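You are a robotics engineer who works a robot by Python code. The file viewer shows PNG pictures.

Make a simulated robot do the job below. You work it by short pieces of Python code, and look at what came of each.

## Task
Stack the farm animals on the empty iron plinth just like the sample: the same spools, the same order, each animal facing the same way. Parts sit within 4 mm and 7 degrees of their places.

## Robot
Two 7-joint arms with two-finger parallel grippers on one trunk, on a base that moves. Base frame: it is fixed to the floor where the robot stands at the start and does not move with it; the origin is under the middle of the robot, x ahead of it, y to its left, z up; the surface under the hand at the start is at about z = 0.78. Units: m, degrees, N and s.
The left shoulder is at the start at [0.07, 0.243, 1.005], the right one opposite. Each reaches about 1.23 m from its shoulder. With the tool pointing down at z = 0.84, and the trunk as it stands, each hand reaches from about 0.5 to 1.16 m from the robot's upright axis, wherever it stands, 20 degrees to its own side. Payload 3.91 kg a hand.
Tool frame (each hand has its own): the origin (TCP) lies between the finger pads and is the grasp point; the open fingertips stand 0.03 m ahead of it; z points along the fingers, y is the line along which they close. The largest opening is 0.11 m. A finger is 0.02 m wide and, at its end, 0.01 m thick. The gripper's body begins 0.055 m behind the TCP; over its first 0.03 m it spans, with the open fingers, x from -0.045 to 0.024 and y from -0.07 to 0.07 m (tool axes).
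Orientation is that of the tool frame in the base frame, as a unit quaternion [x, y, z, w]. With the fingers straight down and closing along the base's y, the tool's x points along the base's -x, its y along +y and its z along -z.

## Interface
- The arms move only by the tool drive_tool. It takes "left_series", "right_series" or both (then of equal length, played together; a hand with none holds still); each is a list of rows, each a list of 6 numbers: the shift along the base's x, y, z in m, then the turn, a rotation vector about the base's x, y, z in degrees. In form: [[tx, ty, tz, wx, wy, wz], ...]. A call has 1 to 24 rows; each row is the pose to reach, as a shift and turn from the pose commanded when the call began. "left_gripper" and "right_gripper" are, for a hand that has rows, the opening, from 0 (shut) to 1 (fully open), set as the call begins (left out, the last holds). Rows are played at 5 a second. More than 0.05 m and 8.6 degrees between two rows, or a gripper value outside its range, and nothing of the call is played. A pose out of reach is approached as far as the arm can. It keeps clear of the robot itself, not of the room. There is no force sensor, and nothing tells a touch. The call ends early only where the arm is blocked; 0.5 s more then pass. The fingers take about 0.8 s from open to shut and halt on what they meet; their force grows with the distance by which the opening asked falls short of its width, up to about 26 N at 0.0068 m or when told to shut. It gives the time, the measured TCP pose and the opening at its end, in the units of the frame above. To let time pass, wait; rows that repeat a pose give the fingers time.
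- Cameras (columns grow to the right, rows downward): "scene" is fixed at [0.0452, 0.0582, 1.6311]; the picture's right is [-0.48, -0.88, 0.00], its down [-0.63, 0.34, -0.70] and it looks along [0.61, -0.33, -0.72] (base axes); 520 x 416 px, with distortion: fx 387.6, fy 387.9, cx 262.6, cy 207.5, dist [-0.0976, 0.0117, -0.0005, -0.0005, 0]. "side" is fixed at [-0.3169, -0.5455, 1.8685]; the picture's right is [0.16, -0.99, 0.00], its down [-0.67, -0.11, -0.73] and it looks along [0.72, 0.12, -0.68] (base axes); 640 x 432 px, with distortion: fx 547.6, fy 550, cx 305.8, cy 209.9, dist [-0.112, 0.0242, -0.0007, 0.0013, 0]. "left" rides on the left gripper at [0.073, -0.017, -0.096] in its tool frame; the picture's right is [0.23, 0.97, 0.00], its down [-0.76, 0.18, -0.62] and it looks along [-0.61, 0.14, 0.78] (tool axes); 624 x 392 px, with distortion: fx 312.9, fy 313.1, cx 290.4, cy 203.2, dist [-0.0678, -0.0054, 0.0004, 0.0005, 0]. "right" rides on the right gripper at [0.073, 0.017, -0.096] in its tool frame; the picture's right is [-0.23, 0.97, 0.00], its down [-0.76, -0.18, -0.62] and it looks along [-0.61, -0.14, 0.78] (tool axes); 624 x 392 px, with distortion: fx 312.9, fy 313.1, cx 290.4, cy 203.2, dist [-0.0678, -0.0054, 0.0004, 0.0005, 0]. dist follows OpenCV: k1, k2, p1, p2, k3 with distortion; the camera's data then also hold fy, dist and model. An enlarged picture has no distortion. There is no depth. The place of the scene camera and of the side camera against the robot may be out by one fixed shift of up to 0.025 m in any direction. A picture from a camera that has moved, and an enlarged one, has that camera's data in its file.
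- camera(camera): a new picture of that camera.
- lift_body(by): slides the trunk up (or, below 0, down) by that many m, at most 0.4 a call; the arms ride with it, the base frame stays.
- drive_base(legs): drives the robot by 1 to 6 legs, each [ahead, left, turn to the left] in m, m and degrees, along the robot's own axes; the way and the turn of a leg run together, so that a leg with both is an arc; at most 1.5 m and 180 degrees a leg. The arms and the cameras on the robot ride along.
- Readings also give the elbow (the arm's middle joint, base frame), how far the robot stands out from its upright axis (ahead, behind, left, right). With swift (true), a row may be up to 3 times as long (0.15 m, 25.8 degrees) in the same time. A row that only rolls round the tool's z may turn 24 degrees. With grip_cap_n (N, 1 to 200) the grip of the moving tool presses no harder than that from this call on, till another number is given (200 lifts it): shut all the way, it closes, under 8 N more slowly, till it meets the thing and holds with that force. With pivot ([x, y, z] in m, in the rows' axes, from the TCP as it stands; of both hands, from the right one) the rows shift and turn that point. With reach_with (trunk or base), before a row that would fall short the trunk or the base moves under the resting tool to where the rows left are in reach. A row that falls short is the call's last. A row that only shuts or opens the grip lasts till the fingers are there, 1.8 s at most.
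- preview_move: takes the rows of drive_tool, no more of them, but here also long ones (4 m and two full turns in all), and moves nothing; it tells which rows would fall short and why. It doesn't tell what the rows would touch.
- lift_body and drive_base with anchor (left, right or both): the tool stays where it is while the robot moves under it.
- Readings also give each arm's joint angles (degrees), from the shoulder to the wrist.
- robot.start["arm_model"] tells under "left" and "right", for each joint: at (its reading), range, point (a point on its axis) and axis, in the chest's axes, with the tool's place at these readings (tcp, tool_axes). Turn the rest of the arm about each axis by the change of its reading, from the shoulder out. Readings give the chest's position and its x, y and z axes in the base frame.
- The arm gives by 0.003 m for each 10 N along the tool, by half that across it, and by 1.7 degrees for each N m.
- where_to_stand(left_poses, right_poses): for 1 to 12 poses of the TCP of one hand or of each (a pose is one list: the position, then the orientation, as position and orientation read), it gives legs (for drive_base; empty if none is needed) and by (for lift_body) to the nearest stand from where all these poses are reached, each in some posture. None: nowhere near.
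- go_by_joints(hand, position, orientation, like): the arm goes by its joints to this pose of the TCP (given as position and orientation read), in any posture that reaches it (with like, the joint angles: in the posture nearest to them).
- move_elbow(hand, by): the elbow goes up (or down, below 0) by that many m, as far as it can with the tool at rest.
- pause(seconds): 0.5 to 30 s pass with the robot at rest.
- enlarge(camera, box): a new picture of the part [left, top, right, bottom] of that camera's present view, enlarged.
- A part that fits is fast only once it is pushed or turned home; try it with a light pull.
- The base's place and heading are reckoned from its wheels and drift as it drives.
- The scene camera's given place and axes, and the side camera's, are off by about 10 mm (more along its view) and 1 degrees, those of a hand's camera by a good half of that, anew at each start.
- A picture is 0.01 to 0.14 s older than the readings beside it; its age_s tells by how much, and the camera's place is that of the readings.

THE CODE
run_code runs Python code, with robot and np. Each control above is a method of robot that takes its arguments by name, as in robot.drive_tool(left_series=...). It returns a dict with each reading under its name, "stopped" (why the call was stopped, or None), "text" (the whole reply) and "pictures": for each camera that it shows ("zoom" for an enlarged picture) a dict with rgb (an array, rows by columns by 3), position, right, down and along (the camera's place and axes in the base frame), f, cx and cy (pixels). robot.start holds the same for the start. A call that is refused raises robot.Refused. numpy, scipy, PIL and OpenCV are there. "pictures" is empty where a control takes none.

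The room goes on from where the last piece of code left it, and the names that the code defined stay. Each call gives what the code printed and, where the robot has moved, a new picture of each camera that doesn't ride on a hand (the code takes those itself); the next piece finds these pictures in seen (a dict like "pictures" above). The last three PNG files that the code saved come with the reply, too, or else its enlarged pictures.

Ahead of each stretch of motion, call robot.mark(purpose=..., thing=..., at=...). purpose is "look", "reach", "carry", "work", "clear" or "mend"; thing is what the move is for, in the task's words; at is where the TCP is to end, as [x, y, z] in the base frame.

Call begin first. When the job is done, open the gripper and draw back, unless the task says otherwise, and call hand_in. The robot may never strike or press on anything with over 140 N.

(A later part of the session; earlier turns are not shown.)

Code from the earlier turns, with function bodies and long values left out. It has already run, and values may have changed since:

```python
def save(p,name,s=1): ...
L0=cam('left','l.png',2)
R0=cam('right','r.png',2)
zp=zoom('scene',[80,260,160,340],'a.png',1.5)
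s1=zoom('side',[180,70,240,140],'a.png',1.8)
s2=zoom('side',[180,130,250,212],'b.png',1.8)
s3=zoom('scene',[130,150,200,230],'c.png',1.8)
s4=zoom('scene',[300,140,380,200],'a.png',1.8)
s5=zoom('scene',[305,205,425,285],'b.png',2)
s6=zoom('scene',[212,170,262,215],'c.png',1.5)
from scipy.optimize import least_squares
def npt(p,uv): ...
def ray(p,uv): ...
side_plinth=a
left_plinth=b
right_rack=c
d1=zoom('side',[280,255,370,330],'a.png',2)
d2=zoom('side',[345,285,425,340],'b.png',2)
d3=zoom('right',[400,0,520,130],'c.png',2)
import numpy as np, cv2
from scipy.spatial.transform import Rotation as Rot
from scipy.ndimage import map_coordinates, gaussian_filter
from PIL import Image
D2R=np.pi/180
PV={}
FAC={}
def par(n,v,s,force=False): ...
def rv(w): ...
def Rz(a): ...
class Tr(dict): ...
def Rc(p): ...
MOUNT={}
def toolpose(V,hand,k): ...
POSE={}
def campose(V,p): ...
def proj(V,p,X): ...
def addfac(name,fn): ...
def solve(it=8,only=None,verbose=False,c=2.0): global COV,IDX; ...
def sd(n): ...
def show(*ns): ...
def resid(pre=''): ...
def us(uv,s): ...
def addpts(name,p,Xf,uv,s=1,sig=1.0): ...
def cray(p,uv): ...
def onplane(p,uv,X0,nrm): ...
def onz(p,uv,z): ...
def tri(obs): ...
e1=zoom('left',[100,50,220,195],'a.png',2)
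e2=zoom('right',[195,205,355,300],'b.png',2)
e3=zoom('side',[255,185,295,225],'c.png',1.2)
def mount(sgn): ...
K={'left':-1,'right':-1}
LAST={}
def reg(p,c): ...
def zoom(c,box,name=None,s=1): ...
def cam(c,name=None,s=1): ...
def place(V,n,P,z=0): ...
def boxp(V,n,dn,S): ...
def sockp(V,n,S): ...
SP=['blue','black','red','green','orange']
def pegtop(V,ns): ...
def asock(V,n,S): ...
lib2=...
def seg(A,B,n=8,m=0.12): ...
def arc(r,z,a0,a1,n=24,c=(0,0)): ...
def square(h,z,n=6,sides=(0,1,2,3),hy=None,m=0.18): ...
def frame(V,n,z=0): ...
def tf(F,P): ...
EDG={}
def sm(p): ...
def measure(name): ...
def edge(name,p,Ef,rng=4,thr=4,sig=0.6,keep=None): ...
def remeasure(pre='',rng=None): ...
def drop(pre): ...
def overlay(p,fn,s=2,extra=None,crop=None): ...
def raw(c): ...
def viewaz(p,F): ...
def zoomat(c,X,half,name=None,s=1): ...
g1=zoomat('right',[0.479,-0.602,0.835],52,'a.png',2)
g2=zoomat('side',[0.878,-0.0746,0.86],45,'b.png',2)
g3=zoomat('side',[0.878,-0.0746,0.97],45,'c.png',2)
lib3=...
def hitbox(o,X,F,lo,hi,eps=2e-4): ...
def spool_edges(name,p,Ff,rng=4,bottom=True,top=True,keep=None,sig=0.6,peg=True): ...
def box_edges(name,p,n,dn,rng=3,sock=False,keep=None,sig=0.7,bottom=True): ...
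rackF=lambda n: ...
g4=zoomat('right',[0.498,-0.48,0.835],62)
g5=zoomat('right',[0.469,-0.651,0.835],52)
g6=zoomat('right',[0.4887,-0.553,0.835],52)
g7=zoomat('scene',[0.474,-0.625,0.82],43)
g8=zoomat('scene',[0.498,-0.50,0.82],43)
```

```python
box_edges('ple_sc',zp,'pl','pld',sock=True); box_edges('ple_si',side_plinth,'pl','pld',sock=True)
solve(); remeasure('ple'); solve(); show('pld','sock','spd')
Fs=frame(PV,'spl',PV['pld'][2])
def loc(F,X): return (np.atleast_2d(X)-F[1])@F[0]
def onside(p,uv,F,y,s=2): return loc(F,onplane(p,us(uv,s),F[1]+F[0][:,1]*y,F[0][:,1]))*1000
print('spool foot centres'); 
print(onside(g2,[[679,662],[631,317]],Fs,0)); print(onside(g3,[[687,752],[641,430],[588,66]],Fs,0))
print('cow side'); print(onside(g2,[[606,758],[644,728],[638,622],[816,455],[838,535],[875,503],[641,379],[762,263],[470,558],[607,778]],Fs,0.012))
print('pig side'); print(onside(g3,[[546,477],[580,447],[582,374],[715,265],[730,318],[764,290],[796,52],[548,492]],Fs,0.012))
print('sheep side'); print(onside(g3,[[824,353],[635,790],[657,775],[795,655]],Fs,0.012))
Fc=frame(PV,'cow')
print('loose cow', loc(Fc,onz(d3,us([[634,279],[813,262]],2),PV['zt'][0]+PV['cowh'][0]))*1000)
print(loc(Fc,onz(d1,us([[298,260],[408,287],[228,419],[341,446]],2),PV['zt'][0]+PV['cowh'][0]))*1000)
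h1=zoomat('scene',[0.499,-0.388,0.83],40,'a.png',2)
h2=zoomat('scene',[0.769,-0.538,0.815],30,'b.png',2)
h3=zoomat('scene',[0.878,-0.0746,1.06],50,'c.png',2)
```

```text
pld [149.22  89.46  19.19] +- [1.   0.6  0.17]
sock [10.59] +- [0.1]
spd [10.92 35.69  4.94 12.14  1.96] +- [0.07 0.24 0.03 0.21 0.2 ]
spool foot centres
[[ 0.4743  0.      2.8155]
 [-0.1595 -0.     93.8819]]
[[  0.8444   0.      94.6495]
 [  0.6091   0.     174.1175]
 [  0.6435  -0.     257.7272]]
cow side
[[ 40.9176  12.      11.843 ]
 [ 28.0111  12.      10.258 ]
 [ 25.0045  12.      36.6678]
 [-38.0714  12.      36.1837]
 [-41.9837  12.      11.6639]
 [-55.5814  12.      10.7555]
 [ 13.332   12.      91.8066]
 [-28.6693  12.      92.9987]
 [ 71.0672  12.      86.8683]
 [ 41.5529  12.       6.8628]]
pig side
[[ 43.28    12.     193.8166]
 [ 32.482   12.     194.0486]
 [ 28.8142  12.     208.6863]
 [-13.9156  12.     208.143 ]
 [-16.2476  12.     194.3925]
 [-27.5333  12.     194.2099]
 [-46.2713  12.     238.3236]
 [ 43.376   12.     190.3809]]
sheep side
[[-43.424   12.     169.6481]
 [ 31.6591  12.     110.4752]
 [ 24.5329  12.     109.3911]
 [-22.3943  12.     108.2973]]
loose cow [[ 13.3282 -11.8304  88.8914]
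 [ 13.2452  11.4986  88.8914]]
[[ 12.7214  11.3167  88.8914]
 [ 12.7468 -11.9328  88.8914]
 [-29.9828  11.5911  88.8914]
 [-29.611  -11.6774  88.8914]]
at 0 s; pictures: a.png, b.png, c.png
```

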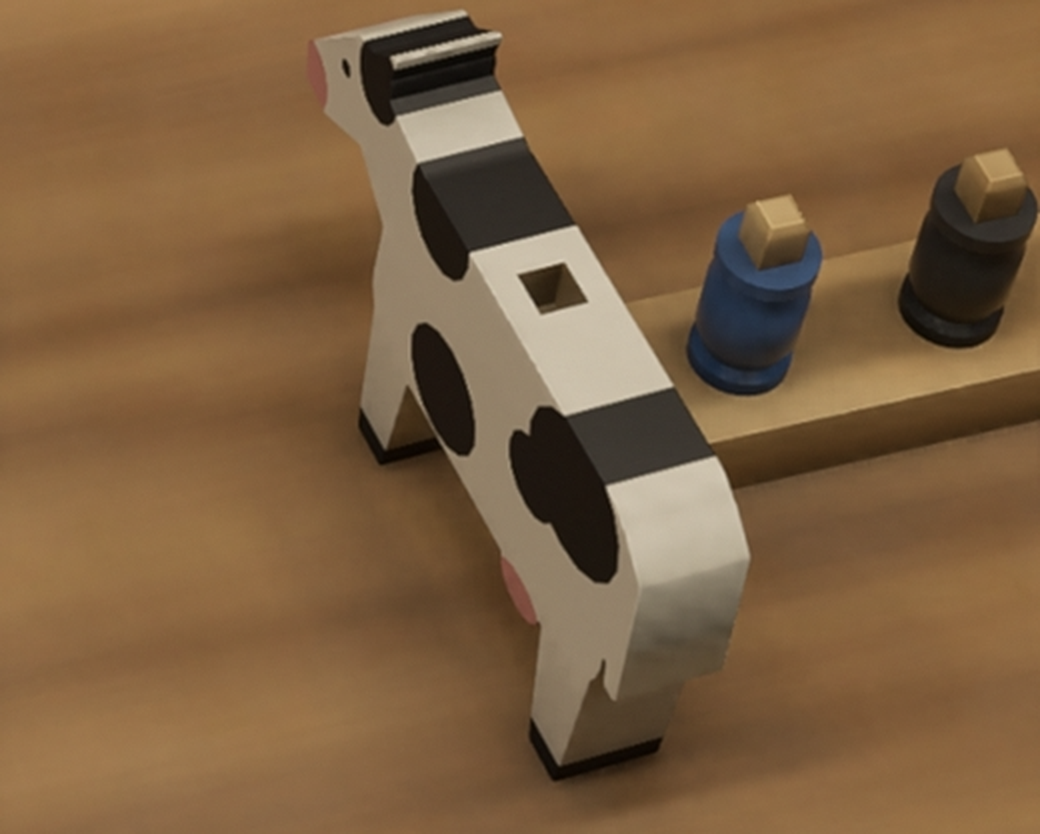

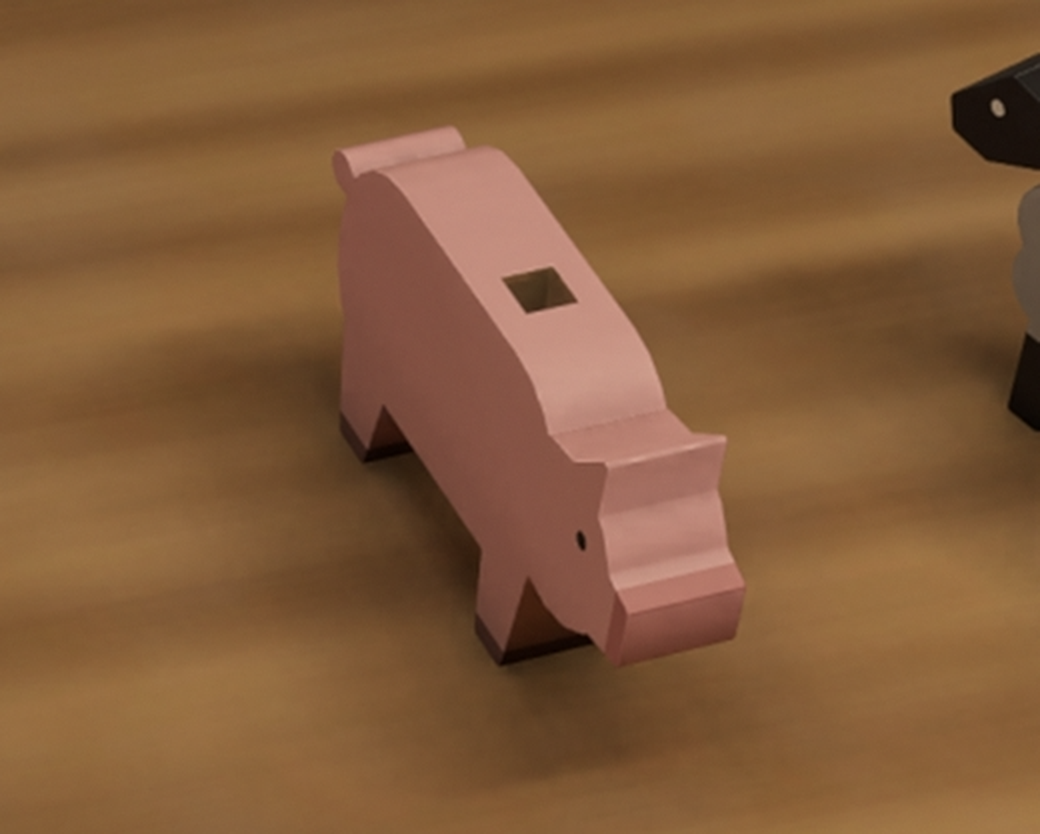

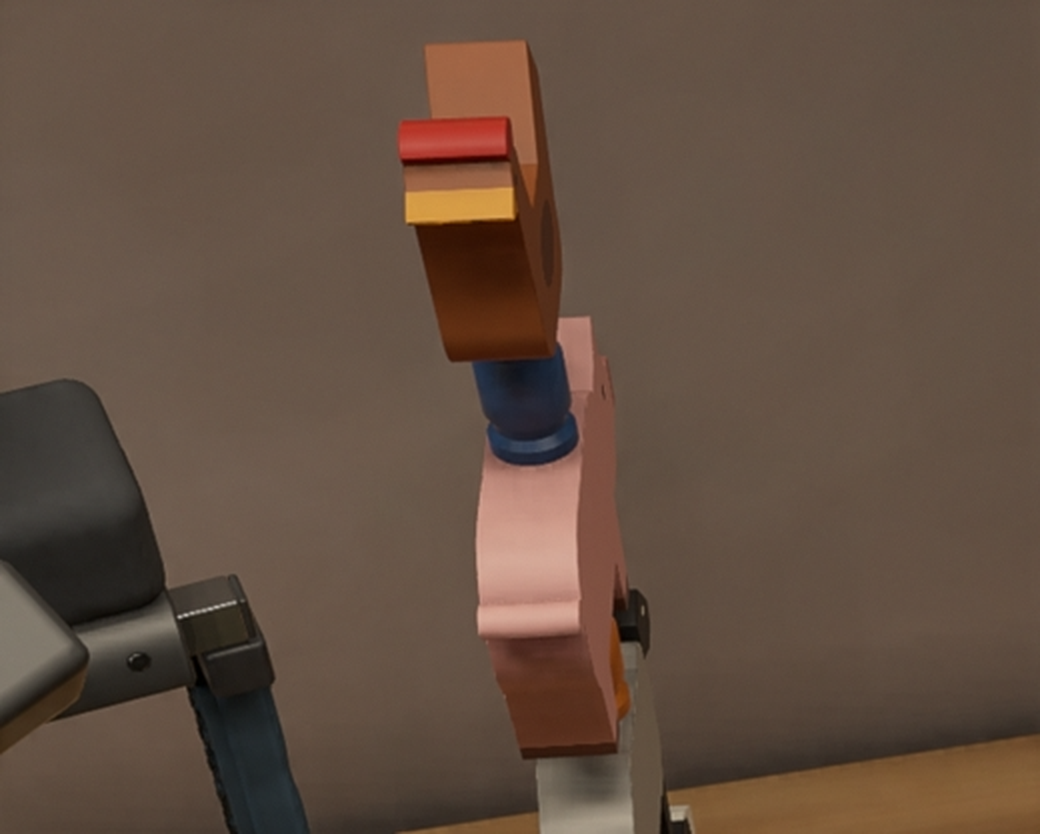

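```python
for n in ('cow','pig','sheep','hen'): par(n+'t',0.0236,0.002)
FLAT={'cow':(-0.045,0.020),'pig':(-0.022,0.014),'sheep':(-0.011,0.014)}
def backF(n): return lambda V:frame(V,n,V[n+'h'][0])
def animal_edges(name,p,n,Ff,rng=4,keep=None,sig=0.6,sock=True):
    a,b=FLAT[n]
    def Ef(V):
        t=V[n+'t'][0]/2; L=[seg([a,t,0],[b,t,0],16,0),seg([a,-t,0],[b,-t,0],16,0)]
        if sock: L+=[square(V['sock'][0]/2,0,7)]
        if n=='cow': L+=[seg([x,-t,0],[x,t,0],8) for x in V['cowx']]
        return tf(Ff(V),np.concatenate(L))
    edge(name,p,Ef,rng,keep=keep,sig=sig)
par('cowx',[0.013,-0.0298],0.002)
for nm,p,n in (('h1',h1,'cow'),('d1',d1,'cow'),('d3',d3,'cow'),('h2',h2,'pig'),('e2',e2,'pig'),('e2',e2,'sheep'),('s4',s4,'sheep')):
    animal_edges('an_%s_%s'%(n,nm),p,n,backF(n),rng=5,keep=(lambda X,u:u[:,1]<315) if (p is e2 and n=='pig') else ((lambda X,u:u[:,0]<408) if p is s4 else None))
# profile points: name -> (x,z) in the animal's frame
def pp(V,n,L): return np.array([[V[n+'_'+k][0],s*V[n+'t'][0]/2,V[n+'_'+k][1]] for k,s in L])
def prof(name,p,n,Ff,picks,s):
    for k,_,_ in picks: par(n+'_'+k,[0,0],0.2)
    L=[(k,sg) for k,sg,_ in picks]
    addpts(name,p,lambda V:tf(Ff(V),pp(V,n,L)),[q for _,_,q in picks],s)
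par('sz',[0.092,0.172,0.256,0.292],0.01)
def sampF(i,flip): 
    def f(V):
        R,t=frame(V,'spl',V['pld'][2]+V['sz'][i]); return R@Rz(np.pi*flip),t
    return f
par('hen',[0.81,-0.27,65*D2R],1)
henF=lambda V:frame(V,'hen')
prof('hen_s1',s1,'hen',sampF(3,0),[('tt',-1,(528,68)),('tt',1,(609,91)),('tip',1,(637,123)),('sr',1,(572,208)),('sf',1,(520,250)),('eye',1,(466,214)),('bk',-1,(349,219)),('bk',1,(435,248)),('w',1,(557,288))],1.8)
prof('hen_h3',h3,'hen',sampF(3,0),[('tt',-1,(425,45)),('tt',1,(527,41)),('sr',1,(535,165)),('bk',-1,(407,223)),('bk',1,(513,219)),('w',1,(546,243))],2)
prof('hen_s6',s6,'hen',henF,[('tt',-1,(517,215)),('tt',1,(519,292)),('tip',-1,(557,259)),('tip',1,(559,334)),('sr',-1,(432,289)),('sr',1,(433,366)),('sf',-1,(335,290)),('sf',1,(335,366)),('eye',1,(254,306)),('bk',-1,(197,234)),('bk',1,(194,315)),('w',1,(389,418))],1.5)
prof('hen_e3',e3,'hen',henF,[('tt',-1,(512,218)),('tt',1,(444,281)),('tip',-1,(546,279)),('tip',1,(479,341)),('sr',1,(380,323)),('sf',-1,(366,224)),('sf',1,(302,286)),('eye',1,(234,193)),('bk',1,(188,178)),('w',1,(346,360))],1.2)
prof('cow_g2',g2,'cow',sampF(0,0),[('hfo',1,(606,758)),('hfi',1,(644,728)),('hri',1,(838,535)),('hro',1,(875,503)),('eye',1,(470,558)),('bf',1,(638,622)),('br',1,(816,455))],2)
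prof('cow_h1',h1,'cow',backF('cow'),[('hfo',1,(361,409)),('hfi',1,(382,449)),('hri',1,(531,720)),('hro',1,(558,764)),('hro',-1,(661,738)),('eye',1,(346,68)),('bf',1,(409,387))],2)
prof('cow_d1',d1,'cow',backF('cow'),[('hro',1,(194,775)),('hro',-1,(306,801)),('hri',-1,(323,757)),('hfi',-1,(431,487)),('hfo',-1,(446,451)),('eye',-1,(493,101))],2)
prof('cow_d3',d3,'cow',backF('cow'),[('hfi',-1,(400,271)),('hfo',-1,(386,348)),('eye',-1,(515,670)),('bf',-1,(457,286))],2)
prof('pig_g3',g3,'pig',sampF(2,1),[('hro',-1,(546,477)),('hri',-1,(580,447)),('br',-1,(582,374)),('bf',-1,(715,265)),('hfi',-1,(730,318)),('hfo',-1,(764,290)),('eye',-1,(796,52)),('hro',1,(444,443)),('fro',-1,(548,492))],2)
prof('pig_h2',h2,'pig',backF('pig'),[('hro',-1,(341,412)),('hri',-1,(366,449)),('br',-1,(384,405)),('hfi',-1,(476,614)),('hfo',-1,(503,652)),('eye',-1,(581,539)),('fro',-1,(340,427))],2)
prof('sheep_g3',g3,'sheep',sampF(1,1),[('eye',-1,(824,353))],2)
prof('sheep_s4',s4,'sheep',backF('sheep'),[('eye',1,(542,215))],1.8)
prof('sheep_e2',e2,'sheep',backF('sheep'),[('eye',1,(453,643))],2)
solve(10,c=1e3); solve(); remeasure('an_',3); solve()
resid('an_');resid('hen_');resid('cow_');resid('pig_');resid('sheep_')
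show('zt','pld','sz','cowh','pigh','sheeph','cowt','pigt','sheept','hent','cowx',*[k for k in PV if k[:4] in('hen_','cow_','pig_')or k[:6]=='sheep_'],'hen','cow','pig','sheep','c_right')
for n in ('pl','hen','cow','pig','sheep'): print(n,PV[n][2]/D2R)
overlay(e2,'a.png',1.5);overlay(h1,'b.png',1.5)
```

```text
an_cow_h1 76 med 0.14 max 4.5
an_cow_d1 76 med 0.16 max 1.7
an_cow_d3 54 med 0.27 max 0.8
an_pig_h2 60 med 0.08 max 0.3
an_pig_e2 60 med 0.10 max 0.4
an_sheep_e2 60 med 0.07 max 0.3
an_sheep_s4 58 med 0.11 max 0.4
hen_s1 18 med 0.30 max 1.3
hen_h3 12 med 0.46 max 0.9
hen_s6 24 med 0.28 max 1.7
hen_e3 20 med 0.28 max 1.4
an_cow_h1 76 med 0.14 max 4.5
an_cow_d1 76 med 0.16 max 1.7
an_cow_d3 54 med 0.27 max 0.8
cow_g2 14 med 0.22 max 2.2
cow_h1 14 med 0.42 max 1.3
cow_d1 12 med 0.63 max 2.2
cow_d3 8 med 0.62 max 2.2
an_pig_h2 60 med 0.08 max 0.3
an_pig_e2 60 med 0.10 max 0.4
pig_g3 18 med 0.18 max 0.6
pig_h2 14 med 0.20 max 0.3
an_sheep_e2 60 med 0.07 max 0.3
an_sheep_s4 58 med 0.11 max 0.4
sheep_g3 2 med 0.03 max 0.1
sheep_s4 2 med 0.26 max 0.3
sheep_e2 2 med 0.25 max 0.3
zt [779.66] +- [3.12]
pld [149.18  89.41  19.2 ] +- [0.95 0.57 0.16]
sz [ 92.64 171.9  255.59 291.78] +- [0.72 1.25 1.66 1.87]
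cowh [88.37] +- [0.64]
pigh [66.11] +- [0.56]
sheeph [63.66] +- [0.63]
cowt [23.65] +- [0.16]
pigt [23.73] +- [0.16]
sheept [23.77] +- [0.17]
hent [23.61] +- [0.21]
cowx [ 13.24 -29.46] +- [0.1 0.2]
hen_tt [-31.31  55.43] +- [0.45 0.48]
hen_tip [-39.89  42.68] +- [0.48 0.44]
hen_sr [-13.    33.72] +- [0.42 0.41]
hen_sf [ 7.95 33.69] +- [0.41 0.4 ]
hen_eye [24.59 51.72] +- [0.45 0.5 ]
hen_bk [37.2  49.72] +- [0.47 0.47]
hen_w [-3.37 17.89] +- [0.42 0.39]
cow_hfo [ 39.18 -82.41] +- [0.36 0.67]
cow_hfi [ 27.49 -82.32] +- [0.33 0.67]
cow_hri [-44.02 -82.71] +- [0.44 0.69]
cow_hro [-56.   -82.45] +- [0.45 0.65]
cow_eye [70.32 -6.14] +- [0.51 0.36]
cow_bf [ 24.32 -56.45] +- [0.29 0.55]
cow_br [-38.68 -57.  ] +- [0.73 0.85]
pig_hro [-42.9  -62.15] +- [0.44 0.54]
pig_hri [-31.65 -62.09] +- [0.44 0.56]
pig_br [-27.78 -47.62] +- [0.44 0.5 ]
pig_bf [ 14.66 -47.98] +- [0.64 0.71]
pig_hfi [ 17.16 -61.96] +- [0.41 0.56]
pig_hfo [ 28.3 -61.9] +- [0.43 0.56]
pig_eye [ 46.79 -17.62] +- [0.49 0.41]
pig_fro [-42.59 -65.69] +- [0.48 0.58]
sheep_eye [44.07 -2.76] +- [0.5  0.47]
hen [ 806.09 -263.44 1133.45] +- [3.54 3.45 6.22]
cow [ 499.51 -388.87 -145.46] +- [2.95 3.09 5.06]
pig [ 771.66 -539.38 3015.4 ] +- [3.7  3.69 5.41]
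sheep [ 741.94 -669.91  130.17] +- [3.92 4.06 6.65]
c_right [ 1.16 -3.3   2.7   2.51  4.92  4.22] +- [3.17 3.35 2.43 0.99 3.2  3.94]
pl 78.80584802330094
hen 64.94173970990302
cow -8.33435972172829
pig 172.76976134892183
sheep 7.4584588983758655
at 0 s; pictures: a.png, b.png
```

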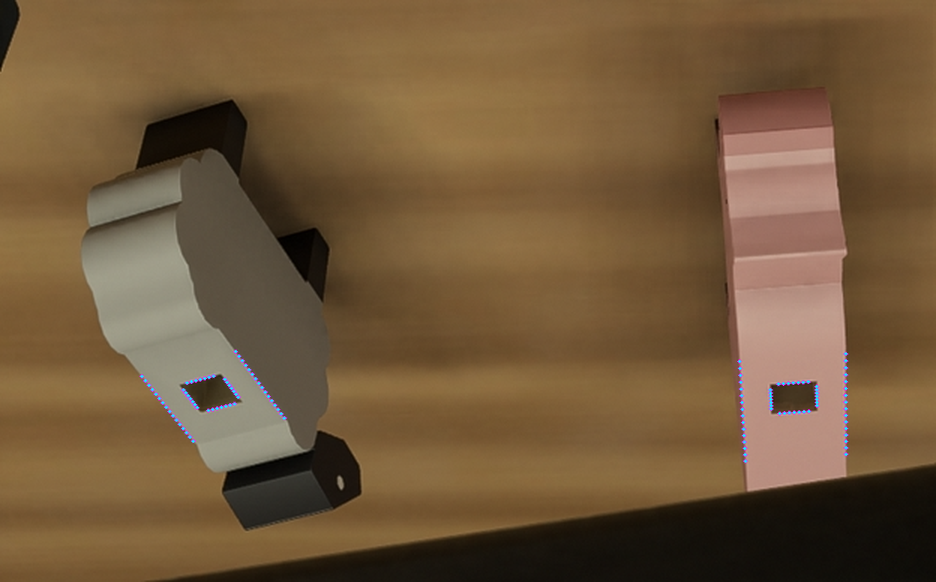

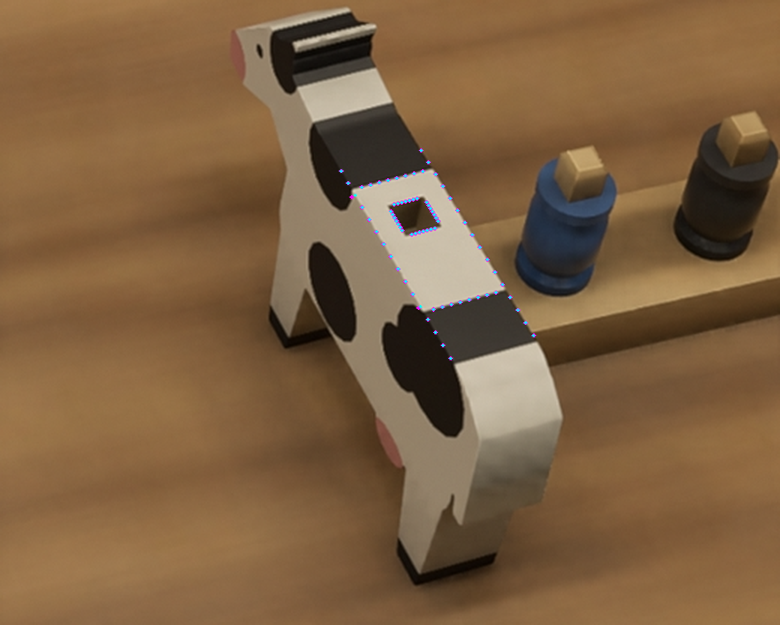

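```python
def Rdown(yaw): return Rz(yaw*D2R)@np.diag([-1.,1,-1])
AM=robot.start['arm_model']
def fk(h,q):
    m=AM[h]; R=np.eye(3); t=np.zeros(3); pts=[]
    for a,pt,q0,qi in zip(m['axis'],m['point'],m['at'],q):
        a=np.array(a)/np.linalg.norm(a); pt=np.array(pt); pts.append(R@pt+t); Ri=rv(a*(qi-q0)*D2R)
        t=t+R@(pt-Ri@pt); R=R@Ri
    return R@np.array(m['tool_axes']).T,R@np.array(m['tcp'])+t,np.array(pts)
Cp=np.array(robot.start['chest position']); Ca=np.array(robot.start['chest axes']).T
for h in AM:
    R,t,pts=fk(h,robot.start[h+'_joint angles']); print(h,Ca@t+Cp,robot.start[h+'_position'],Rot.from_matrix(Ca@R).as_quat())
def ik(h,R,t,q0,lift=0):
    lo,hi=np.array(AM[h]['range']).T
    def f(q):
        Rq,tq,_=fk(h,q); 
        return np.r_[(Ca@tq+Cp+[0,0,lift]-t)*1000,Rot.from_matrix(Ca@Rq@R.T).as_rotvec()*300,0.003*(q-q0),0.3*(np.maximum(0,q-hi+12)+np.maximum(0,lo+12-q))*0.05]
    r=least_squares(f,np.clip(q0,lo+.1,hi-.1),bounds=(lo,hi)); return r.x,np.linalg.norm(r.fun[:6])
q0=np.array(robot.start['right_joint angles'])
for lift in (0,0.15):
  for z in (0.84,0.97,1.06,1.16):
    q,e=ik('right',Rdown(-11),np.array([0.607,0.143,z]),q0,lift); print(lift,z,np.round(q),round(e,1),Ca@fk('right',q)[2][3]+Cp+[0,0,lift])
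for n,P,y in (('green',[0.479,-0.602,0.837],-11),('cow',[0.5,-0.389,0.87],-8),('sheep',[0.742,-0.67,0.845],7),('pig',[0.772,-0.539,0.85],-7),('hen',[0.806,-0.263,0.82],65)):
    q,e=ik('right',Rdown(y),np.array(P),q0); print(n,np.round(q),round(e,1))
r=robot.preview_move(right_series=[[-0.032,-0.068,-0.127,0,0,-11],[0.096,0.677,-0.1,0,0,-11],[0.096,0.677,-0.1,0,0,79],[0.096,0.677,0.14,0,0,79]]); print(r['text'])
r=robot.preview_move(right_series=[[-0.032,-0.068,-0.127,0,0,-11],[0.096,0.677,-0.1,0,0,-11],[0.096,0.677,-0.1,0,0,-101],[0.096,0.677,0.14,0,0,-101]]); print(r['text'])
```

```text
left [0.7213 0.087  1.0878] [0.7289, 0.0822, 1.082] [ 0.0002  1.     -0.0012  0.0034]
right [ 0.5044 -0.5309  1.0266] [0.5113, -0.5342, 1.0217] [-0.0006  1.     -0.001   0.0038]
0 0.84 [-66. 147.  70. 124. -77.  60. -83.] 151.2 [ 0.5067 -0.5071  1.1858]
0 0.97 [-66. 147.  82. 120. -71.  72. -84.] 133.2 [ 0.5045 -0.5056  1.1931]
0 1.06 [-66. 147.  90. 117. -67.  79. -84.] 133.7 [ 0.5015 -0.5053  1.2003]
0 1.16 [-57. 147.  90. 113. -59.  81. -87.] 142.3 [ 0.4683 -0.5053  1.2613]
0.15 0.84 [-66. 147.  57. 126. -86.  47. -82.] 198.6 [ 0.5079 -0.5104  1.3278]
0.15 0.97 [-66. 147.  68. 124. -79.  58. -83.] 155.9 [ 0.5069 -0.5075  1.3347]
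0.15 1.06 [-66. 147.  77. 122. -74.  67. -83.] 138.7 [ 0.5056 -0.5061  1.3397]
0.15 1.16 [-66. 147.  86. 119. -69.  75. -84.] 132.1 [ 0.5037 -0.5054  1.3453]
green [  21.  113.  -33.  125.  -78.   70. -146.] 0.0
cow [ -16.  115.   14.  136.  -76.   70. -122.] 0.0
sheep [  91.   75.  -88.   89.  -90.   93. -172.] 4.9
pig [ -42.  128.   23.   94.  -62.   65. -154.] 0.0
hen [ -66.  136.   57.  107.  -88.   70. -172.] 95.9
right hand would fall short: row 4 (row 4: the arm would meet the other arm; short by 0.191 m and 0.0 degrees; the last pose is in reach with the trunk moved by 0.1 m; with reach_with the robot looks for a place from which the rows are in reach)
right hand would fall short: row 4 (row 4: the arm would meet the other arm; short by 0.191 m and 0.0 degrees; the last pose is in reach with the trunk moved by -0.15 m; with reach_with the robot looks for a place from which the rows are in reach)
at 0 s; pictures: scene, side
```

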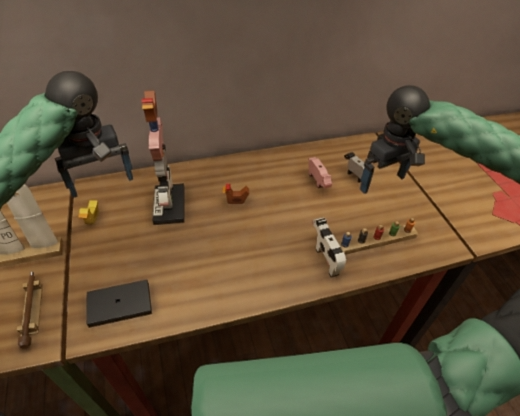

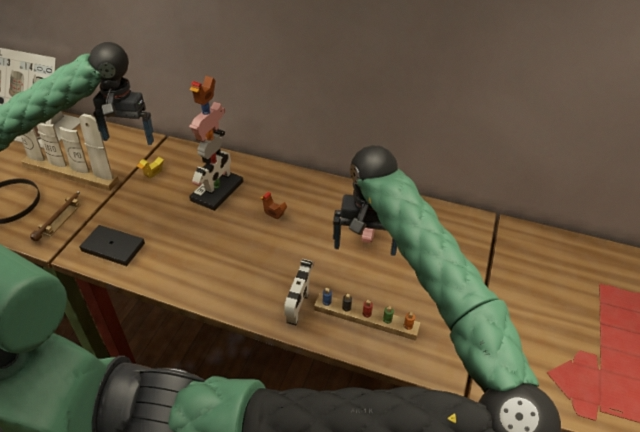

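```python
rng_=np.random.default_rng(0)
def iks(h,R,t,lift=0,n=12):
    lo,hi=np.array(AM[h]['range']).T; out=[]
    for i in range(n):
        q0=np.array(robot.start[h+'_joint angles'])+rng_.normal(size=7)*[40,40,40,10,20,10,40]*(i>0); q0=np.clip(q0,lo+5,hi-5)
        q,e=ik(h,R,t,q0,lift)
        if e<1: out.append((np.minimum(q-lo,hi-q).min(),q))
    out.sort(key=lambda x:-x[0]); return out
for z in (0.84,0.97,1.06,1.16):
    o=iks('right',Rdown(-11),np.array([0.607,0.143,z]))
    for m,q in o[:2]: print(z,round(m),np.round(q),Ca@fk('right',q)[2][3]+Cp)
for n,P,y in (('green',[0.479,-0.602,0.837],-11),('cow',[0.5,-0.389,0.87],-8),('sheep',[0.742,-0.67,0.845],7),('pig',[0.772,-0.539,0.85],-7),('hen',[0.806,-0.263,0.82],-20)):
    o=iks('right',Rdown(y),np.array(P))
    for m,q in o[:2]: print(n,round(m),np.round(q),Ca@fk('right',q)[2][3]+Cp)
```

```text
0.84 16 [ 84.  16. -81. 110. -93.  99. -76.] [ 0.5982 -0.352   0.9564]
0.84 12 [ 80.  15. -77. 110. -96. 103. -76.] [ 0.5951 -0.3454  0.9209]
0.97 12 [ 93.  15. -76. 107. -83. 103. -75.] [ 0.6011 -0.3431  1.0406]
0.97 8 [ 90.  14. -72. 107. -85. 107. -75.] [ 0.6036 -0.3352  1.0122]
1.06 8 [ 99.  13. -72. 103. -77. 107. -76.] [ 0.596  -0.3334  1.0969]
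1.06 7 [ 98.  13. -71. 103. -77. 108. -76.] [ 0.598  -0.3306  1.0882]
1.16 10 [111.  14. -77.  97. -66. 105. -80.] [ 0.5636 -0.3351  1.2082]
1.16 8 [109.  13. -74.  97. -68. 107. -79.] [ 0.5705 -0.3307  1.1924]
green 19 [  44.  104.  -48.  125.  -84.   81. -145.] [ 0.014  -0.773   1.0982]
green 19 [   7.  124.  -29.  125.  -70.   56. -151.] [ 0.0671 -0.7007  1.2938]
cow 8 [  48.   77.  -36.  136.  -87.  105. -117.] [ 0.1947 -0.7642  0.9314]
cow 8 [  44.   76.  -32.  136.  -88.  106. -117.] [ 0.1971 -0.7618  0.9191]
pig 19 [ -44.  127.   26.   94.  -64.   66. -153.] [ 0.3247 -0.667   1.2246]
pig 18 [ -42.  128.   23.   94.  -62.   65. -154.] [ 0.3275 -0.6589  1.2365]
hen 24 [  89.   48.  -88.   98.  -91.   91. -110.] [ 0.4567 -0.6214  0.9989]
hen 12 [  73.   46.  -66.   98. -100.  103. -111.] [ 0.4578 -0.606   0.9018]
at 0 s; pictures: none, as the robot has not moved
```

```python
def family(h,R,t,lift,q0):
    lo,hi=np.array(AM[h]['range']).T; res=[]
    for ez in np.arange(0.85,1.5,0.05):
        def f(q):
            Rq,tq,pts=fk(h,q)
            return np.r_[(Ca@tq+Cp+[0,0,lift]-t)*1000,Rot.from_matrix(Ca@Rq@R.T).as_rotvec()*300,((Ca@pts[3]+Cp)[2]+lift-ez)*1000]
        best=None
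        for qq in q0:
            r=least_squares(f,np.clip(qq,lo+1,hi-1),bounds=(lo,hi),max_nfev=40)
            if r.cost<0.5:
                m=np.minimum(r.x-lo,hi-r.x).min()
                if best is None or m>best[0]: best=(m,r.x)
        if best: res.append((ez,best[0],best[1]))
    return res
for lift in (0.1,0.2):
    for n,P,y,q7 in (('plinth',[0.607,0.143,0.84],-101,14),('top',[0.607,0.143,1.16],-101,14),('top79',[0.607,0.143,1.14],79,-165),('green',[0.479,-0.602,0.837],-101,-55),('hen',[0.806,-0.263,0.82],-295,160)):
        q0=[[84,16,-81,110,-93,99,q7],[44,104,-48,125,-84,81,q7]]
        print(lift,n)
        for ez,m,q in family('right',Rdown(y),np.array(P),lift,q0)[::2]: print('    %.2f %3d'%(ez,m),np.round(q))
```

```text
0.1 plinth
    0.85   2 [  60.   12.  -67.  109. -115.  113.    7.]
    0.95  14 [  72.   15.  -80.  109. -105.  100.   12.]
    1.05  26 [ 84.  16. -92. 109. -97.  88.  14.]
    1.15  34 [  96.   15. -104.  109.  -89.   76.   15.]
    1.25  30 [ 107.   10. -116.  109.  -80.   63.   13.]
    1.35  17 [ 119.    3. -129.  109.  -67.   49.    8.]
    1.45   0 [ 135.  -15. -146.  109.  -30.   29.  -19.]
0.1 top
    1.15   2 [ 93.  11. -66. 103. -81. 113.  15.]
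    1.25  14 [105.  15. -80. 103. -72. 100.  12.]
    1.35  26 [118.  16. -94. 103. -63.  88.   7.]
    1.45  36 [ 131.   13. -109.  103.  -51.   76.   -1.]
0.1 top79
    1.15   4 [  93.   12.  -69.  104.  -81.  110. -165.]
    1.25   4 [ 105.   15.  -82.  104.  -73.   98. -168.]
0.1 green
    0.85   2 [ -17.   60.   28.  125. -110.  112.  -60.]
    0.95  15 [ -32.   70.   34.  125. -104.  100.  -56.]
    1.05  19 [ 118.  102. -124.  125.  -98.   88.  -54.]
    1.15  19 [ 55. 100. -69. 125. -93.  76. -53.]
    1.25  19 [ 15. 108. -37. 125. -87.  63. -53.]
    1.35  19 [ -3. 119. -28. 125. -80.  49. -55.]
    1.45  11 [-18. 135. -28. 125. -63.  30. -65.]
0.1 hen
    0.85   4 [  51.   38.  -44.   97. -119.  111.  157.]
    0.95   9 [  65.   45.  -66.   97. -106.   98.  162.]
    1.05   7 [ 82.  48. -89.  97. -96.  86. 165.]
    1.15   7 [  98.   46. -112.   97.  -86.   73.  165.]
    1.25   9 [ 113.   39. -134.   97.  -74.   60.  162.]
0.2 plinth
    0.85   1 [  47.   10.  -63.  106. -129.  114.   -2.]
    0.95  13 [  61.   15.  -78.  106. -117.  101.    7.]
    1.05  26 [  73.   16.  -91.  106. -107.   89.   12.]
    1.15  37 [  85.   15. -104.  106.  -99.   77.   14.]
    1.25  30 [  97.   10. -117.  106.  -91.   64.   16.]
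    1.35  17 [ 108.    3. -129.  106.  -80.   49.   14.]
    1.45   3 [ 121.  -11. -144.  106.  -57.   30.    3.]
0.2 top
    1.15   1 [ 83.  11. -66. 107. -91. 114.  15.]
    1.25  14 [ 94.  15. -78. 107. -82. 101.  14.]
    1.35  26 [106.  16. -91. 107. -74.  89.  12.]
    1.45  36 [ 118.   15. -104.  107.  -65.   77.    7.]
0.2 top79
    1.15   3 [  83.   12.  -68.  108.  -91.  111. -165.]
    1.25   6 [  94.   15.  -81.  108.  -83.   99. -166.]
    1.35   3 [ 106.   16.  -93.  108.  -75.   87. -168.]
0.2 green
    0.85   1 [ -15.   47.   24.  122. -125.  113.  -70.]
    0.95  14 [ -23.   59.   22.  122. -116.  101.  -62.]
    1.05  22 [ -35.   71.   25.  122. -110.   89.  -57.]
    1.15   9 [ 119.   99. -138.  122. -104.   77.  -53.]
    1.25  22 [ 29.  97. -56. 122. -99.  64. -51.]
    1.35  22 [-11. 108. -25. 122. -93.  50. -49.]
    1.45  22 [-26. 124. -22. 122. -83.  32. -50.]
0.2 hen
    0.85   3 [  38.   30.  -32.   94. -135.  112.  147.]
    0.95  14 [  51.   41.  -54.   94. -118.   99.  157.]
    1.05   9 [  66.   46.  -77.   94. -107.   87.  162.]
    1.15   7 [  83.   46. -101.   94.  -96.   74.  165.]
    1.25   7 [  99.   41. -125.   94.  -85.   61.  165.]
    1.35   0 [ 111.   30. -147.   94.  -68.   46.  160.]
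at 0 s; pictures: none, as the robot has not moved
```

```python
f1=zoom('right',[100,165,230,290],'a.png',1.6)
f2=zoom('right',[400,110,540,250],'b.png',1.6)
# left parking pose
az=128*D2R; d=0.43; cpos=np.array([0.607+d*np.cos(az),0.143+d*np.sin(az),1.0]); el=5*D2R
al=np.array([-np.cos(az)*np.cos(el),-np.sin(az)*np.cos(el),np.sin(el)]); rr=np.cross([0,0,1.],al); rr/=np.linalg.norm(rr); dn=np.cross(al,rr)
RL=np.stack([rr,dn,al],1)@MOUNT['left'][0].T; tL=cpos-RL@MOUNT['left'][1]
print(RL,tL, Rot.from_matrix(RL@Rdown(0).T).as_rotvec(degrees=True))
for m,q in iks('left',RL,tL)[:3]: print(round(m),np.round(q),Ca@fk('left',q)[2][3]+Cp)
w=Rot.from_matrix(RL@Rdown(0).T).as_rotvec(degrees=True)
r=robot.preview_move(left_series=[list(tL-robot.start['left_position'])+list(w)],right_series=[[-0.032,-0.068,-0.127,0,0,-101.2]]); print(r['text'])
```

```text
[[-0.1536  0.8449  0.5124]
 [ 0.565   0.5006 -0.6559]
 [-0.8107  0.1888 -0.5543]] [0.417  0.3861 1.0092] [-19.7304 -55.8861 -59.5522]
left hand would fall short: row 1 (row 1: joint 4 at its end (1 is at the shoulder); short by 0.096 m and 18.0 degrees; the last pose is in reach with the trunk moved by -0.05 m; with reach_with the robot looks for a place from which the rows are in reach)
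at 0 s; pictures: scene, side, a.png, b.png
```

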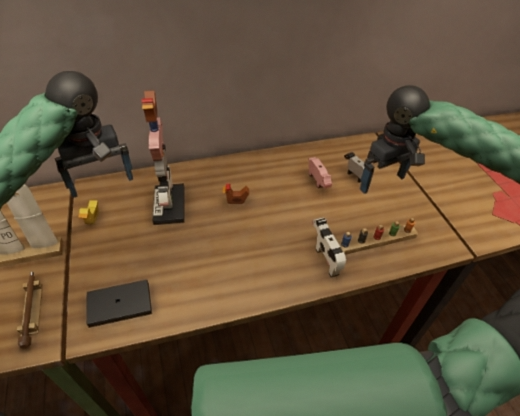

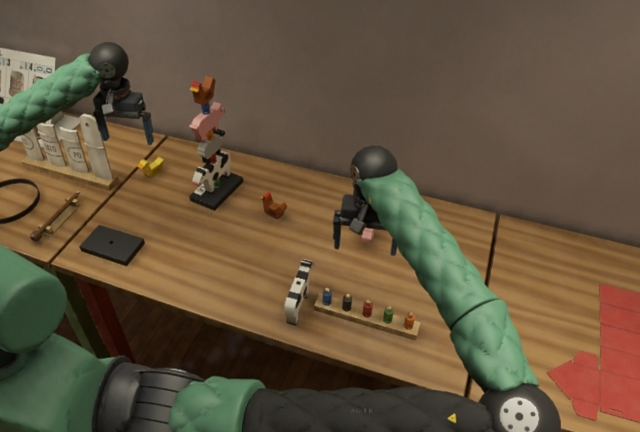

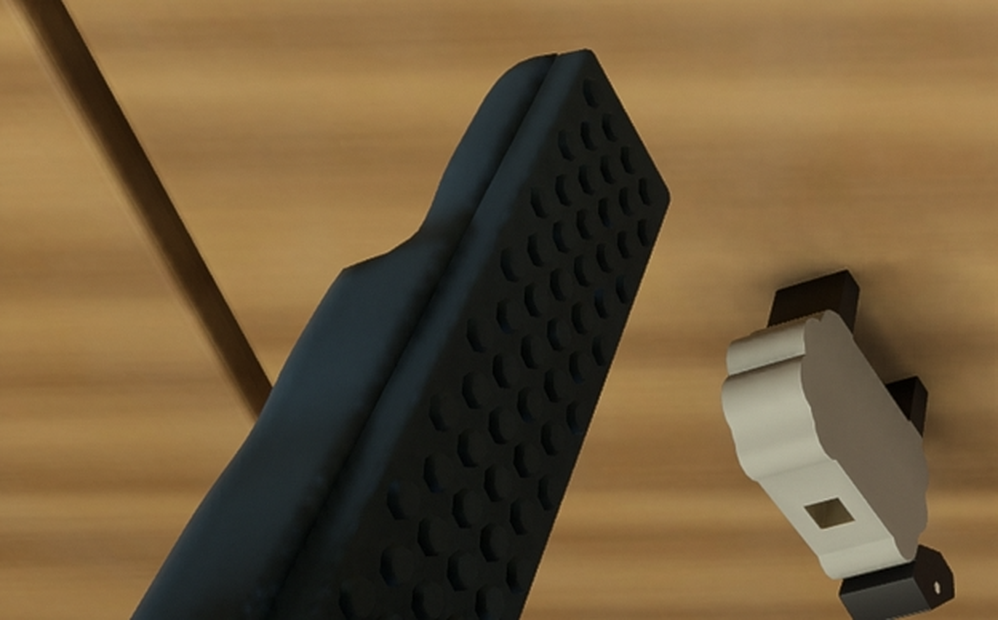

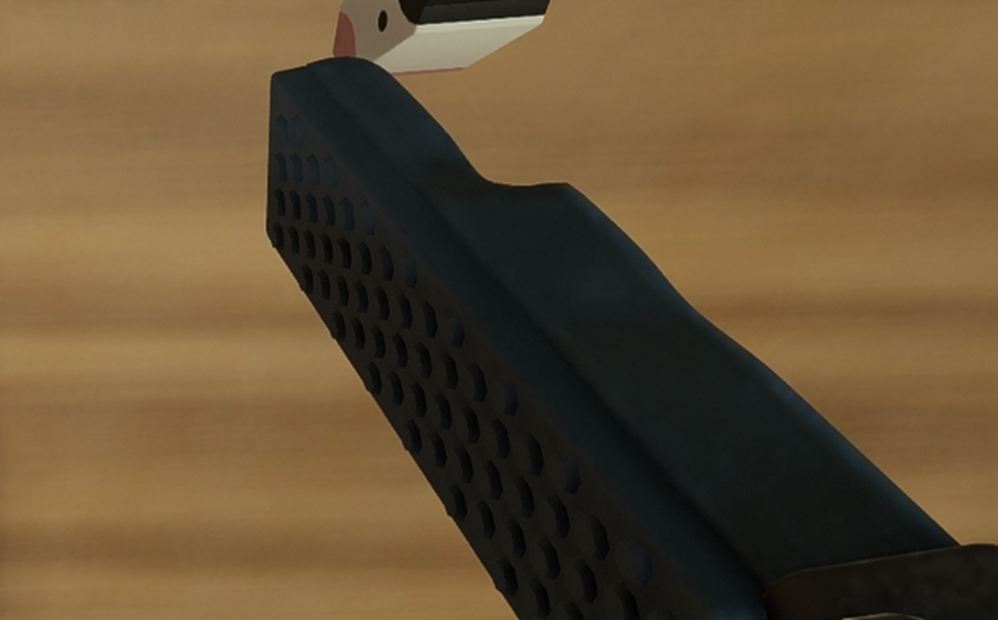

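```python
def toolpt(V,p,P):
    R,t=toolpose(V,p['cam'],p['k']); return np.atleast_2d(P)@R.T+t
for p,uv,s in ((f1,[[590,49],[671,200]],-1),(f2,[[272,75],[267,232]],1)):
    R,t=toolpose(PV,'right',0); print(loc((R,t),onplane(p,us(uv,1.6),t+R[:,1]*s*0.0552,R[:,1]))*1000, loc((R,t),onplane(p,us(uv,1.6),t+R[:,2]*0.03,R[:,2]))*1000)
def leftpose(az,d,z,el=5):
    az*=D2R; el*=D2R; cpos=np.array([0.607+d*np.cos(az),0.143+d*np.sin(az),z])
    al=np.array([-np.cos(az)*np.cos(el),-np.sin(az)*np.cos(el),np.sin(el)]); rr=np.cross([0,0,1.],al); rr/=np.linalg.norm(rr); dn=np.cross(al,rr)
    RL=np.stack([rr,dn,al],1)@MOUNT['left'][0].T; return RL,cpos-RL@MOUNT['left'][1]
for az,d,z in ((122,0.45,1.0),(118,0.44,1.0),(114,0.43,1.0),(122,0.5,1.0)):
    RL,tL=leftpose(az,d,z); w=Rot.from_matrix(RL@Rdown(0).T).as_rotvec(degrees=True)
    r=robot.preview_move(left_series=[list(tL-robot.start['left_position'])+list(w)]); print(az,d,tL,r['text'][:200])
    for m,q in iks('left',RL,tL,n=6)[:2]: print('   ',round(m),np.round(q),Ca@fk('left',q)[2][3]+Cp)
```

```text
[[  6.0808 -55.2     32.3469]
 [-13.6092 -55.2     32.2726]] [[  7.3525 -53.9131  30.    ]
 [-12.0208 -53.9531  30.    ]]
[[ 9.6082 55.2    26.5371]
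 [-8.3239 55.2    26.3933]] [[  7.7428  56.3993  30.    ]
 [-10.8095  56.4506  30.    ]]
122 0.45 [0.4329 0.4216 1.0092] every row is in reach
    5 [ 149.  114. -118.  139.  119.  -71.  -35.] [-0.016   0.7496  0.832 ]
    5 [122. 111. -98. 139. 125. -62. -41.] [-0.0625  0.7614  0.9171]
118 0.44 [0.4574 0.4243 1.0092] every row is in reach
    8 [115. 107. -95. 136. 129. -60. -48.] [-0.0417  0.7707  0.949 ]
    7 [  19.   41.   36.  136.  108. -108.  -23.] [0.2257 0.6141 0.6419]
114 0.43 [0.4815 0.4249 1.0092] every row is in reach
    12 [ 96. 104. -80. 132. 135. -58. -57.] [-0.0244  0.777   1.0021]
    12 [111. 104. -93. 132. 133. -60. -54.] [-0.015   0.7775  0.971 ]
122 0.5 [0.4064 0.464  1.0092] every row is in reach
    7 [ 156.  121. -118.  137.  120.  -83.  -36.] [-0.0157  0.7226  0.767 ]
    7 [ 130.  117. -102.  137.  126.  -71.  -44.] [-0.0856  0.7427  0.8631]
at 0 s; pictures: scene, side
```

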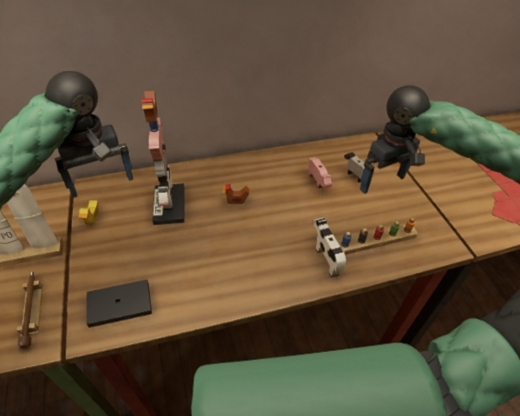

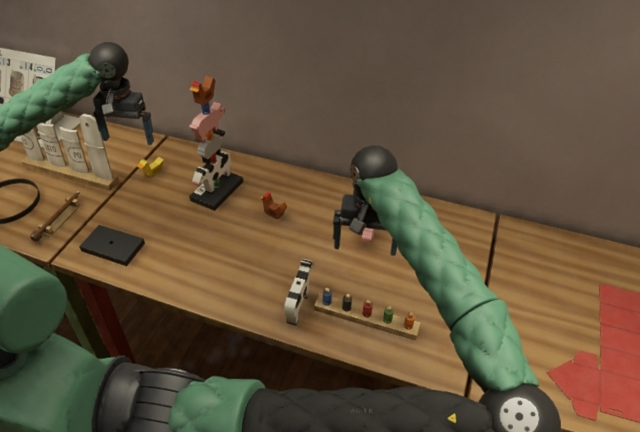

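```python
par('fing',[0.0097,0.03,0.0],[0.001,0.0007,0.0005])
def fingfac(name,p,s,w,uv,sc,xs=(1,-1),sig=2.0):
    addpts(name,p,lambda V:toolpt(V,p,[[x*V['fing'][0],s*(w/2+V['fing'][2]),V['fing'][1]] for x in xs]),uv,sc,sig)
fingfac('f1',f1,-1,0.11,[[590,48],[672,200]],1.6); fingfac('f2',f2,1,0.11,[[272,74],[267,234]],1.6)
solve(); show('c_right','fing','green','pl','zt','spd'); resid('f1');resid('f2')
lib4=r'''
def chaikin(P,k=4):
    for _ in range(k):
        if len(P)<3: return P
        Q=[P[0]]
        for i in range(len(P)-1):
            a,b=P[i],P[i+1]
            if i>0: Q.append(.75*a+.25*b)
            if i<len(P)-2: Q.append(.25*a+.75*b)
        P=np.array(Q+[P[-1]])
    return P
def rows(W,v=0.9,n=None,ramp=3,smooth=True):
    """W: relative waypoints (6-vectors); trapezoid timing along the rounded path"""
    P=np.array([np.zeros(6)]+[np.array(w,float) for w in W]); P=chaikin(P) if smooth else P
    d=np.diff(P,axis=0); c=np.maximum(np.linalg.norm(d[:,:3],axis=1)/0.05,np.linalg.norm(d[:,3:],axis=1)/8.6)+1e-9
    S=np.r_[0,np.cumsum(c)]
    for m in ([n] if n else range(1,200)):
        i=np.arange(m); sp=np.minimum(1,np.minimum(i+1,m-i)/(ramp+0.0)); st=sp/sp.sum()*S[-1]
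        if st.max()<=v: break
    s=np.cumsum(st); return np.stack([np.interp(s,S,P[:,j]) for j in range(6)],1)
CMD={}; LOG=[]
def go(right=None,left=None,**kw):
    global RD
    a={}
    if right is not None: a['right_series']=np.round(right,6).tolist()
    if left is not None: a['left_series']=np.round(left,6).tolist()
    r=robot.drive_tool(**a,**kw); RD=r
    for h,s in (('right',right),('left',left)):
        if s is not None:
            e=np.array(s[-1],float); R,t=CMD[h]; CMD[h]=(rv(e[3:]*D2R)@R,t+e[:3])
    LOG.append((CMD['right'],r))
    print('stopped',r['stopped'],'| t',r['clock'],'| R',r['right_position'],r['right_orientation'],'w',r['right_grip_width'],'\n  cmd',CMD['right'][1],'elbow',r['right_elbow'],'q',r['right_joint angles'])
    if r['stopped'] or 'short' in r['text']: print(r['text'])
    return r
def rel(h,t,R=None,dyaw=None):
    R0,t0=CMD[h]
    w=np.zeros(3) if R is None else Rot.from_matrix(R@R0.T).as_rotvec(degrees=True)
    if dyaw is not None: w=np.array([0,0,dyaw])
    return np.r_[np.array(t)-t0,w]
def yawof(R): return np.degrees(np.arctan2(R[1,1]-0,R[0,1]))-90
'''
open('lib4.py','w').write(lib4); exec(lib4)
for h in ('left','right'): CMD[h]=(Rdown(0),np.array(robot.start[h+'_position']))
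RL,tL=leftpose(118,0.44,1.0)
gy=PV['rack'][2]/D2R-180; print(gy)
hov=np.r_[PV['green'][:2],0.897]
rr_=rows([rel('right',hov,dyaw=gy)],n=17); ll_=rows([rel('left',tL,RL)],n=17)
print(np.abs(np.diff(rr_,axis=0)).max(0),np.abs(np.diff(ll_,axis=0)).max(0))
print(robot.preview_move(right_series=rr_.tolist(),left_series=ll_.tolist())['text'])
robot.mark(purpose='reach',thing='green spool',at=[*map(float,PV['green'][:2]),0.837])
r=go(rr_,ll_,right_gripper=0.38); print(r['text'])
```

```text
c_right [ 2.9  -4.35  2.95  2.53  2.5   7.39] +- [0.66 0.35 1.17 0.99 1.96 2.17]
fing [ 9.59 29.98  0.01] +- [0.2  0.68 0.45]
green [ 477.44 -603.7  1370.08] +- [0.76 0.58 8.46]
pl [ 608.35  140.7  1371.52] +- [2.17 3.79 2.9 ]
zt [779.09] +- [2.23]
spd [10.93 35.73  4.94 12.16  1.96] +- [0.06 0.21 0.03 0.21 0.2 ]
f1 4 med 0.09 max 0.6
f2 4 med 0.07 max 0.7
-101.38055469717263
[0.0023 0.0046 0.0083 0.     0.     6.7587] [0.0181 0.0228 0.0049 1.663  3.6584 4.5739]
every row is in reach
stopped None | t 4.6 | R [0.4757, -0.6034, 0.8973] [0.773, 0.634, 0.001, -0.001] w 0.0417 
  cmd [ 0.4774 -0.6037  0.897 ] elbow [0.0075, -0.7368, 1.2145] q [24.7, 115.7, -30.8, 125.0, -72.4, 73.9, -58.3]
clock: 4.6
left_position: [0.4571, 0.4266, 1.011]
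left_orientation: [0.537, 0.7, -0.196, 0.429]
left_grip_width: 0.11
left_joint angles: [86.9, 108.8, -71.6, 135.8, 136.5, -54.0, -55.4]
left_elbow: [-0.0696, 0.7668, 1.0242]
right_position: [0.4757, -0.6034, 0.8973]
right_orientation: [0.773, 0.634, 0.001, -0.001]
right_grip_width: 0.0417
right_joint angles: [24.7, 115.7, -30.8, 125.0, -72.4, 73.9, -58.3]
right_elbow: [0.0075, -0.7368, 1.2145]
left joints allow a turn about the tool's z of: [120.0, -250.0]
right joints allow a turn about the tool's z of: [250.0, -110.0]
trunk travel left (down, up): [-0.45, 0.49]
robot x, y, heading: [-0.0033, 0.0013, -0.1]
stands out: [0.536, 0.27, 0.851, 0.83]
chest position: [0.0023, -0.0004, 1.0041]
chest axes: [[1.0, 0.0001, -0.0026], [-0.0001, 1.0, 0.0], [0.0026, 0.0, 1.0]]
at 5 s; pictures: scene, side
```

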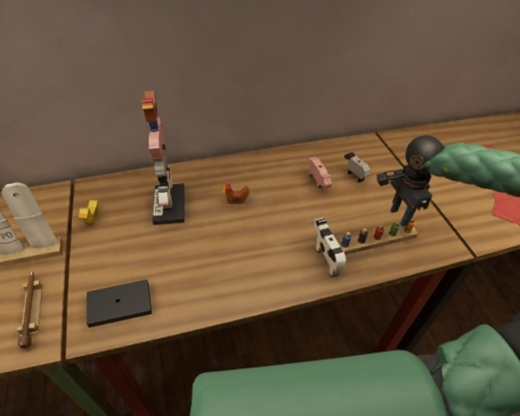

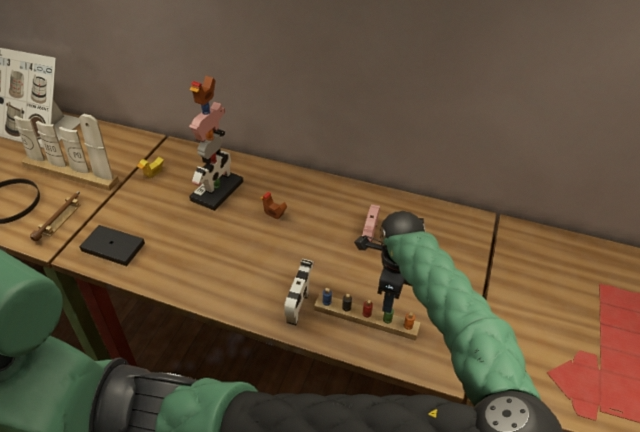

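```python
R1=cam('right','a.png',1.5); L1=cam('left','b.png',1.5)
def cmp():
    for h in ('right','left'):
        Rp,tp=POSE[h,K[h]]; Rr=Rot.from_quat(RD[h+'_orientation']).as_matrix()
        print(h,'campose-reading',(tp-RD[h+'_position'])*1000,'tool',Rp.T@(tp-RD[h+'_position'])*1000,Rot.from_matrix(Rp@Rr.T).as_rotvec(degrees=True),'| campose-cmd',(tp-CMD[h][1])*1000,Rot.from_matrix(Rp@CMD[h][0].T).as_rotvec(degrees=True))
cmp()
r1a=zoomat('right',np.r_[PV['green'][:2],0.845],130,'c.png',2)
```

```text
right campose-reading [ 1.176   0.7637 -0.8732] tool [0.9745 1.0052 0.8767] [ 0.0549 -0.0144  0.068 ] | campose-cmd [-0.5667  1.06   -0.5732] [ 0.2162 -0.0304  0.1645]
left campose-reading [ 0.9452 -1.5306 -0.6324] tool [-0.4386  0.2124  1.8436] [0.1053 0.0391 0.2725] | campose-cmd [0.596  0.8052 1.1897] [0.1109 0.2028 0.3193]
at 5 s; pictures: a.png, b.png, c.png
```

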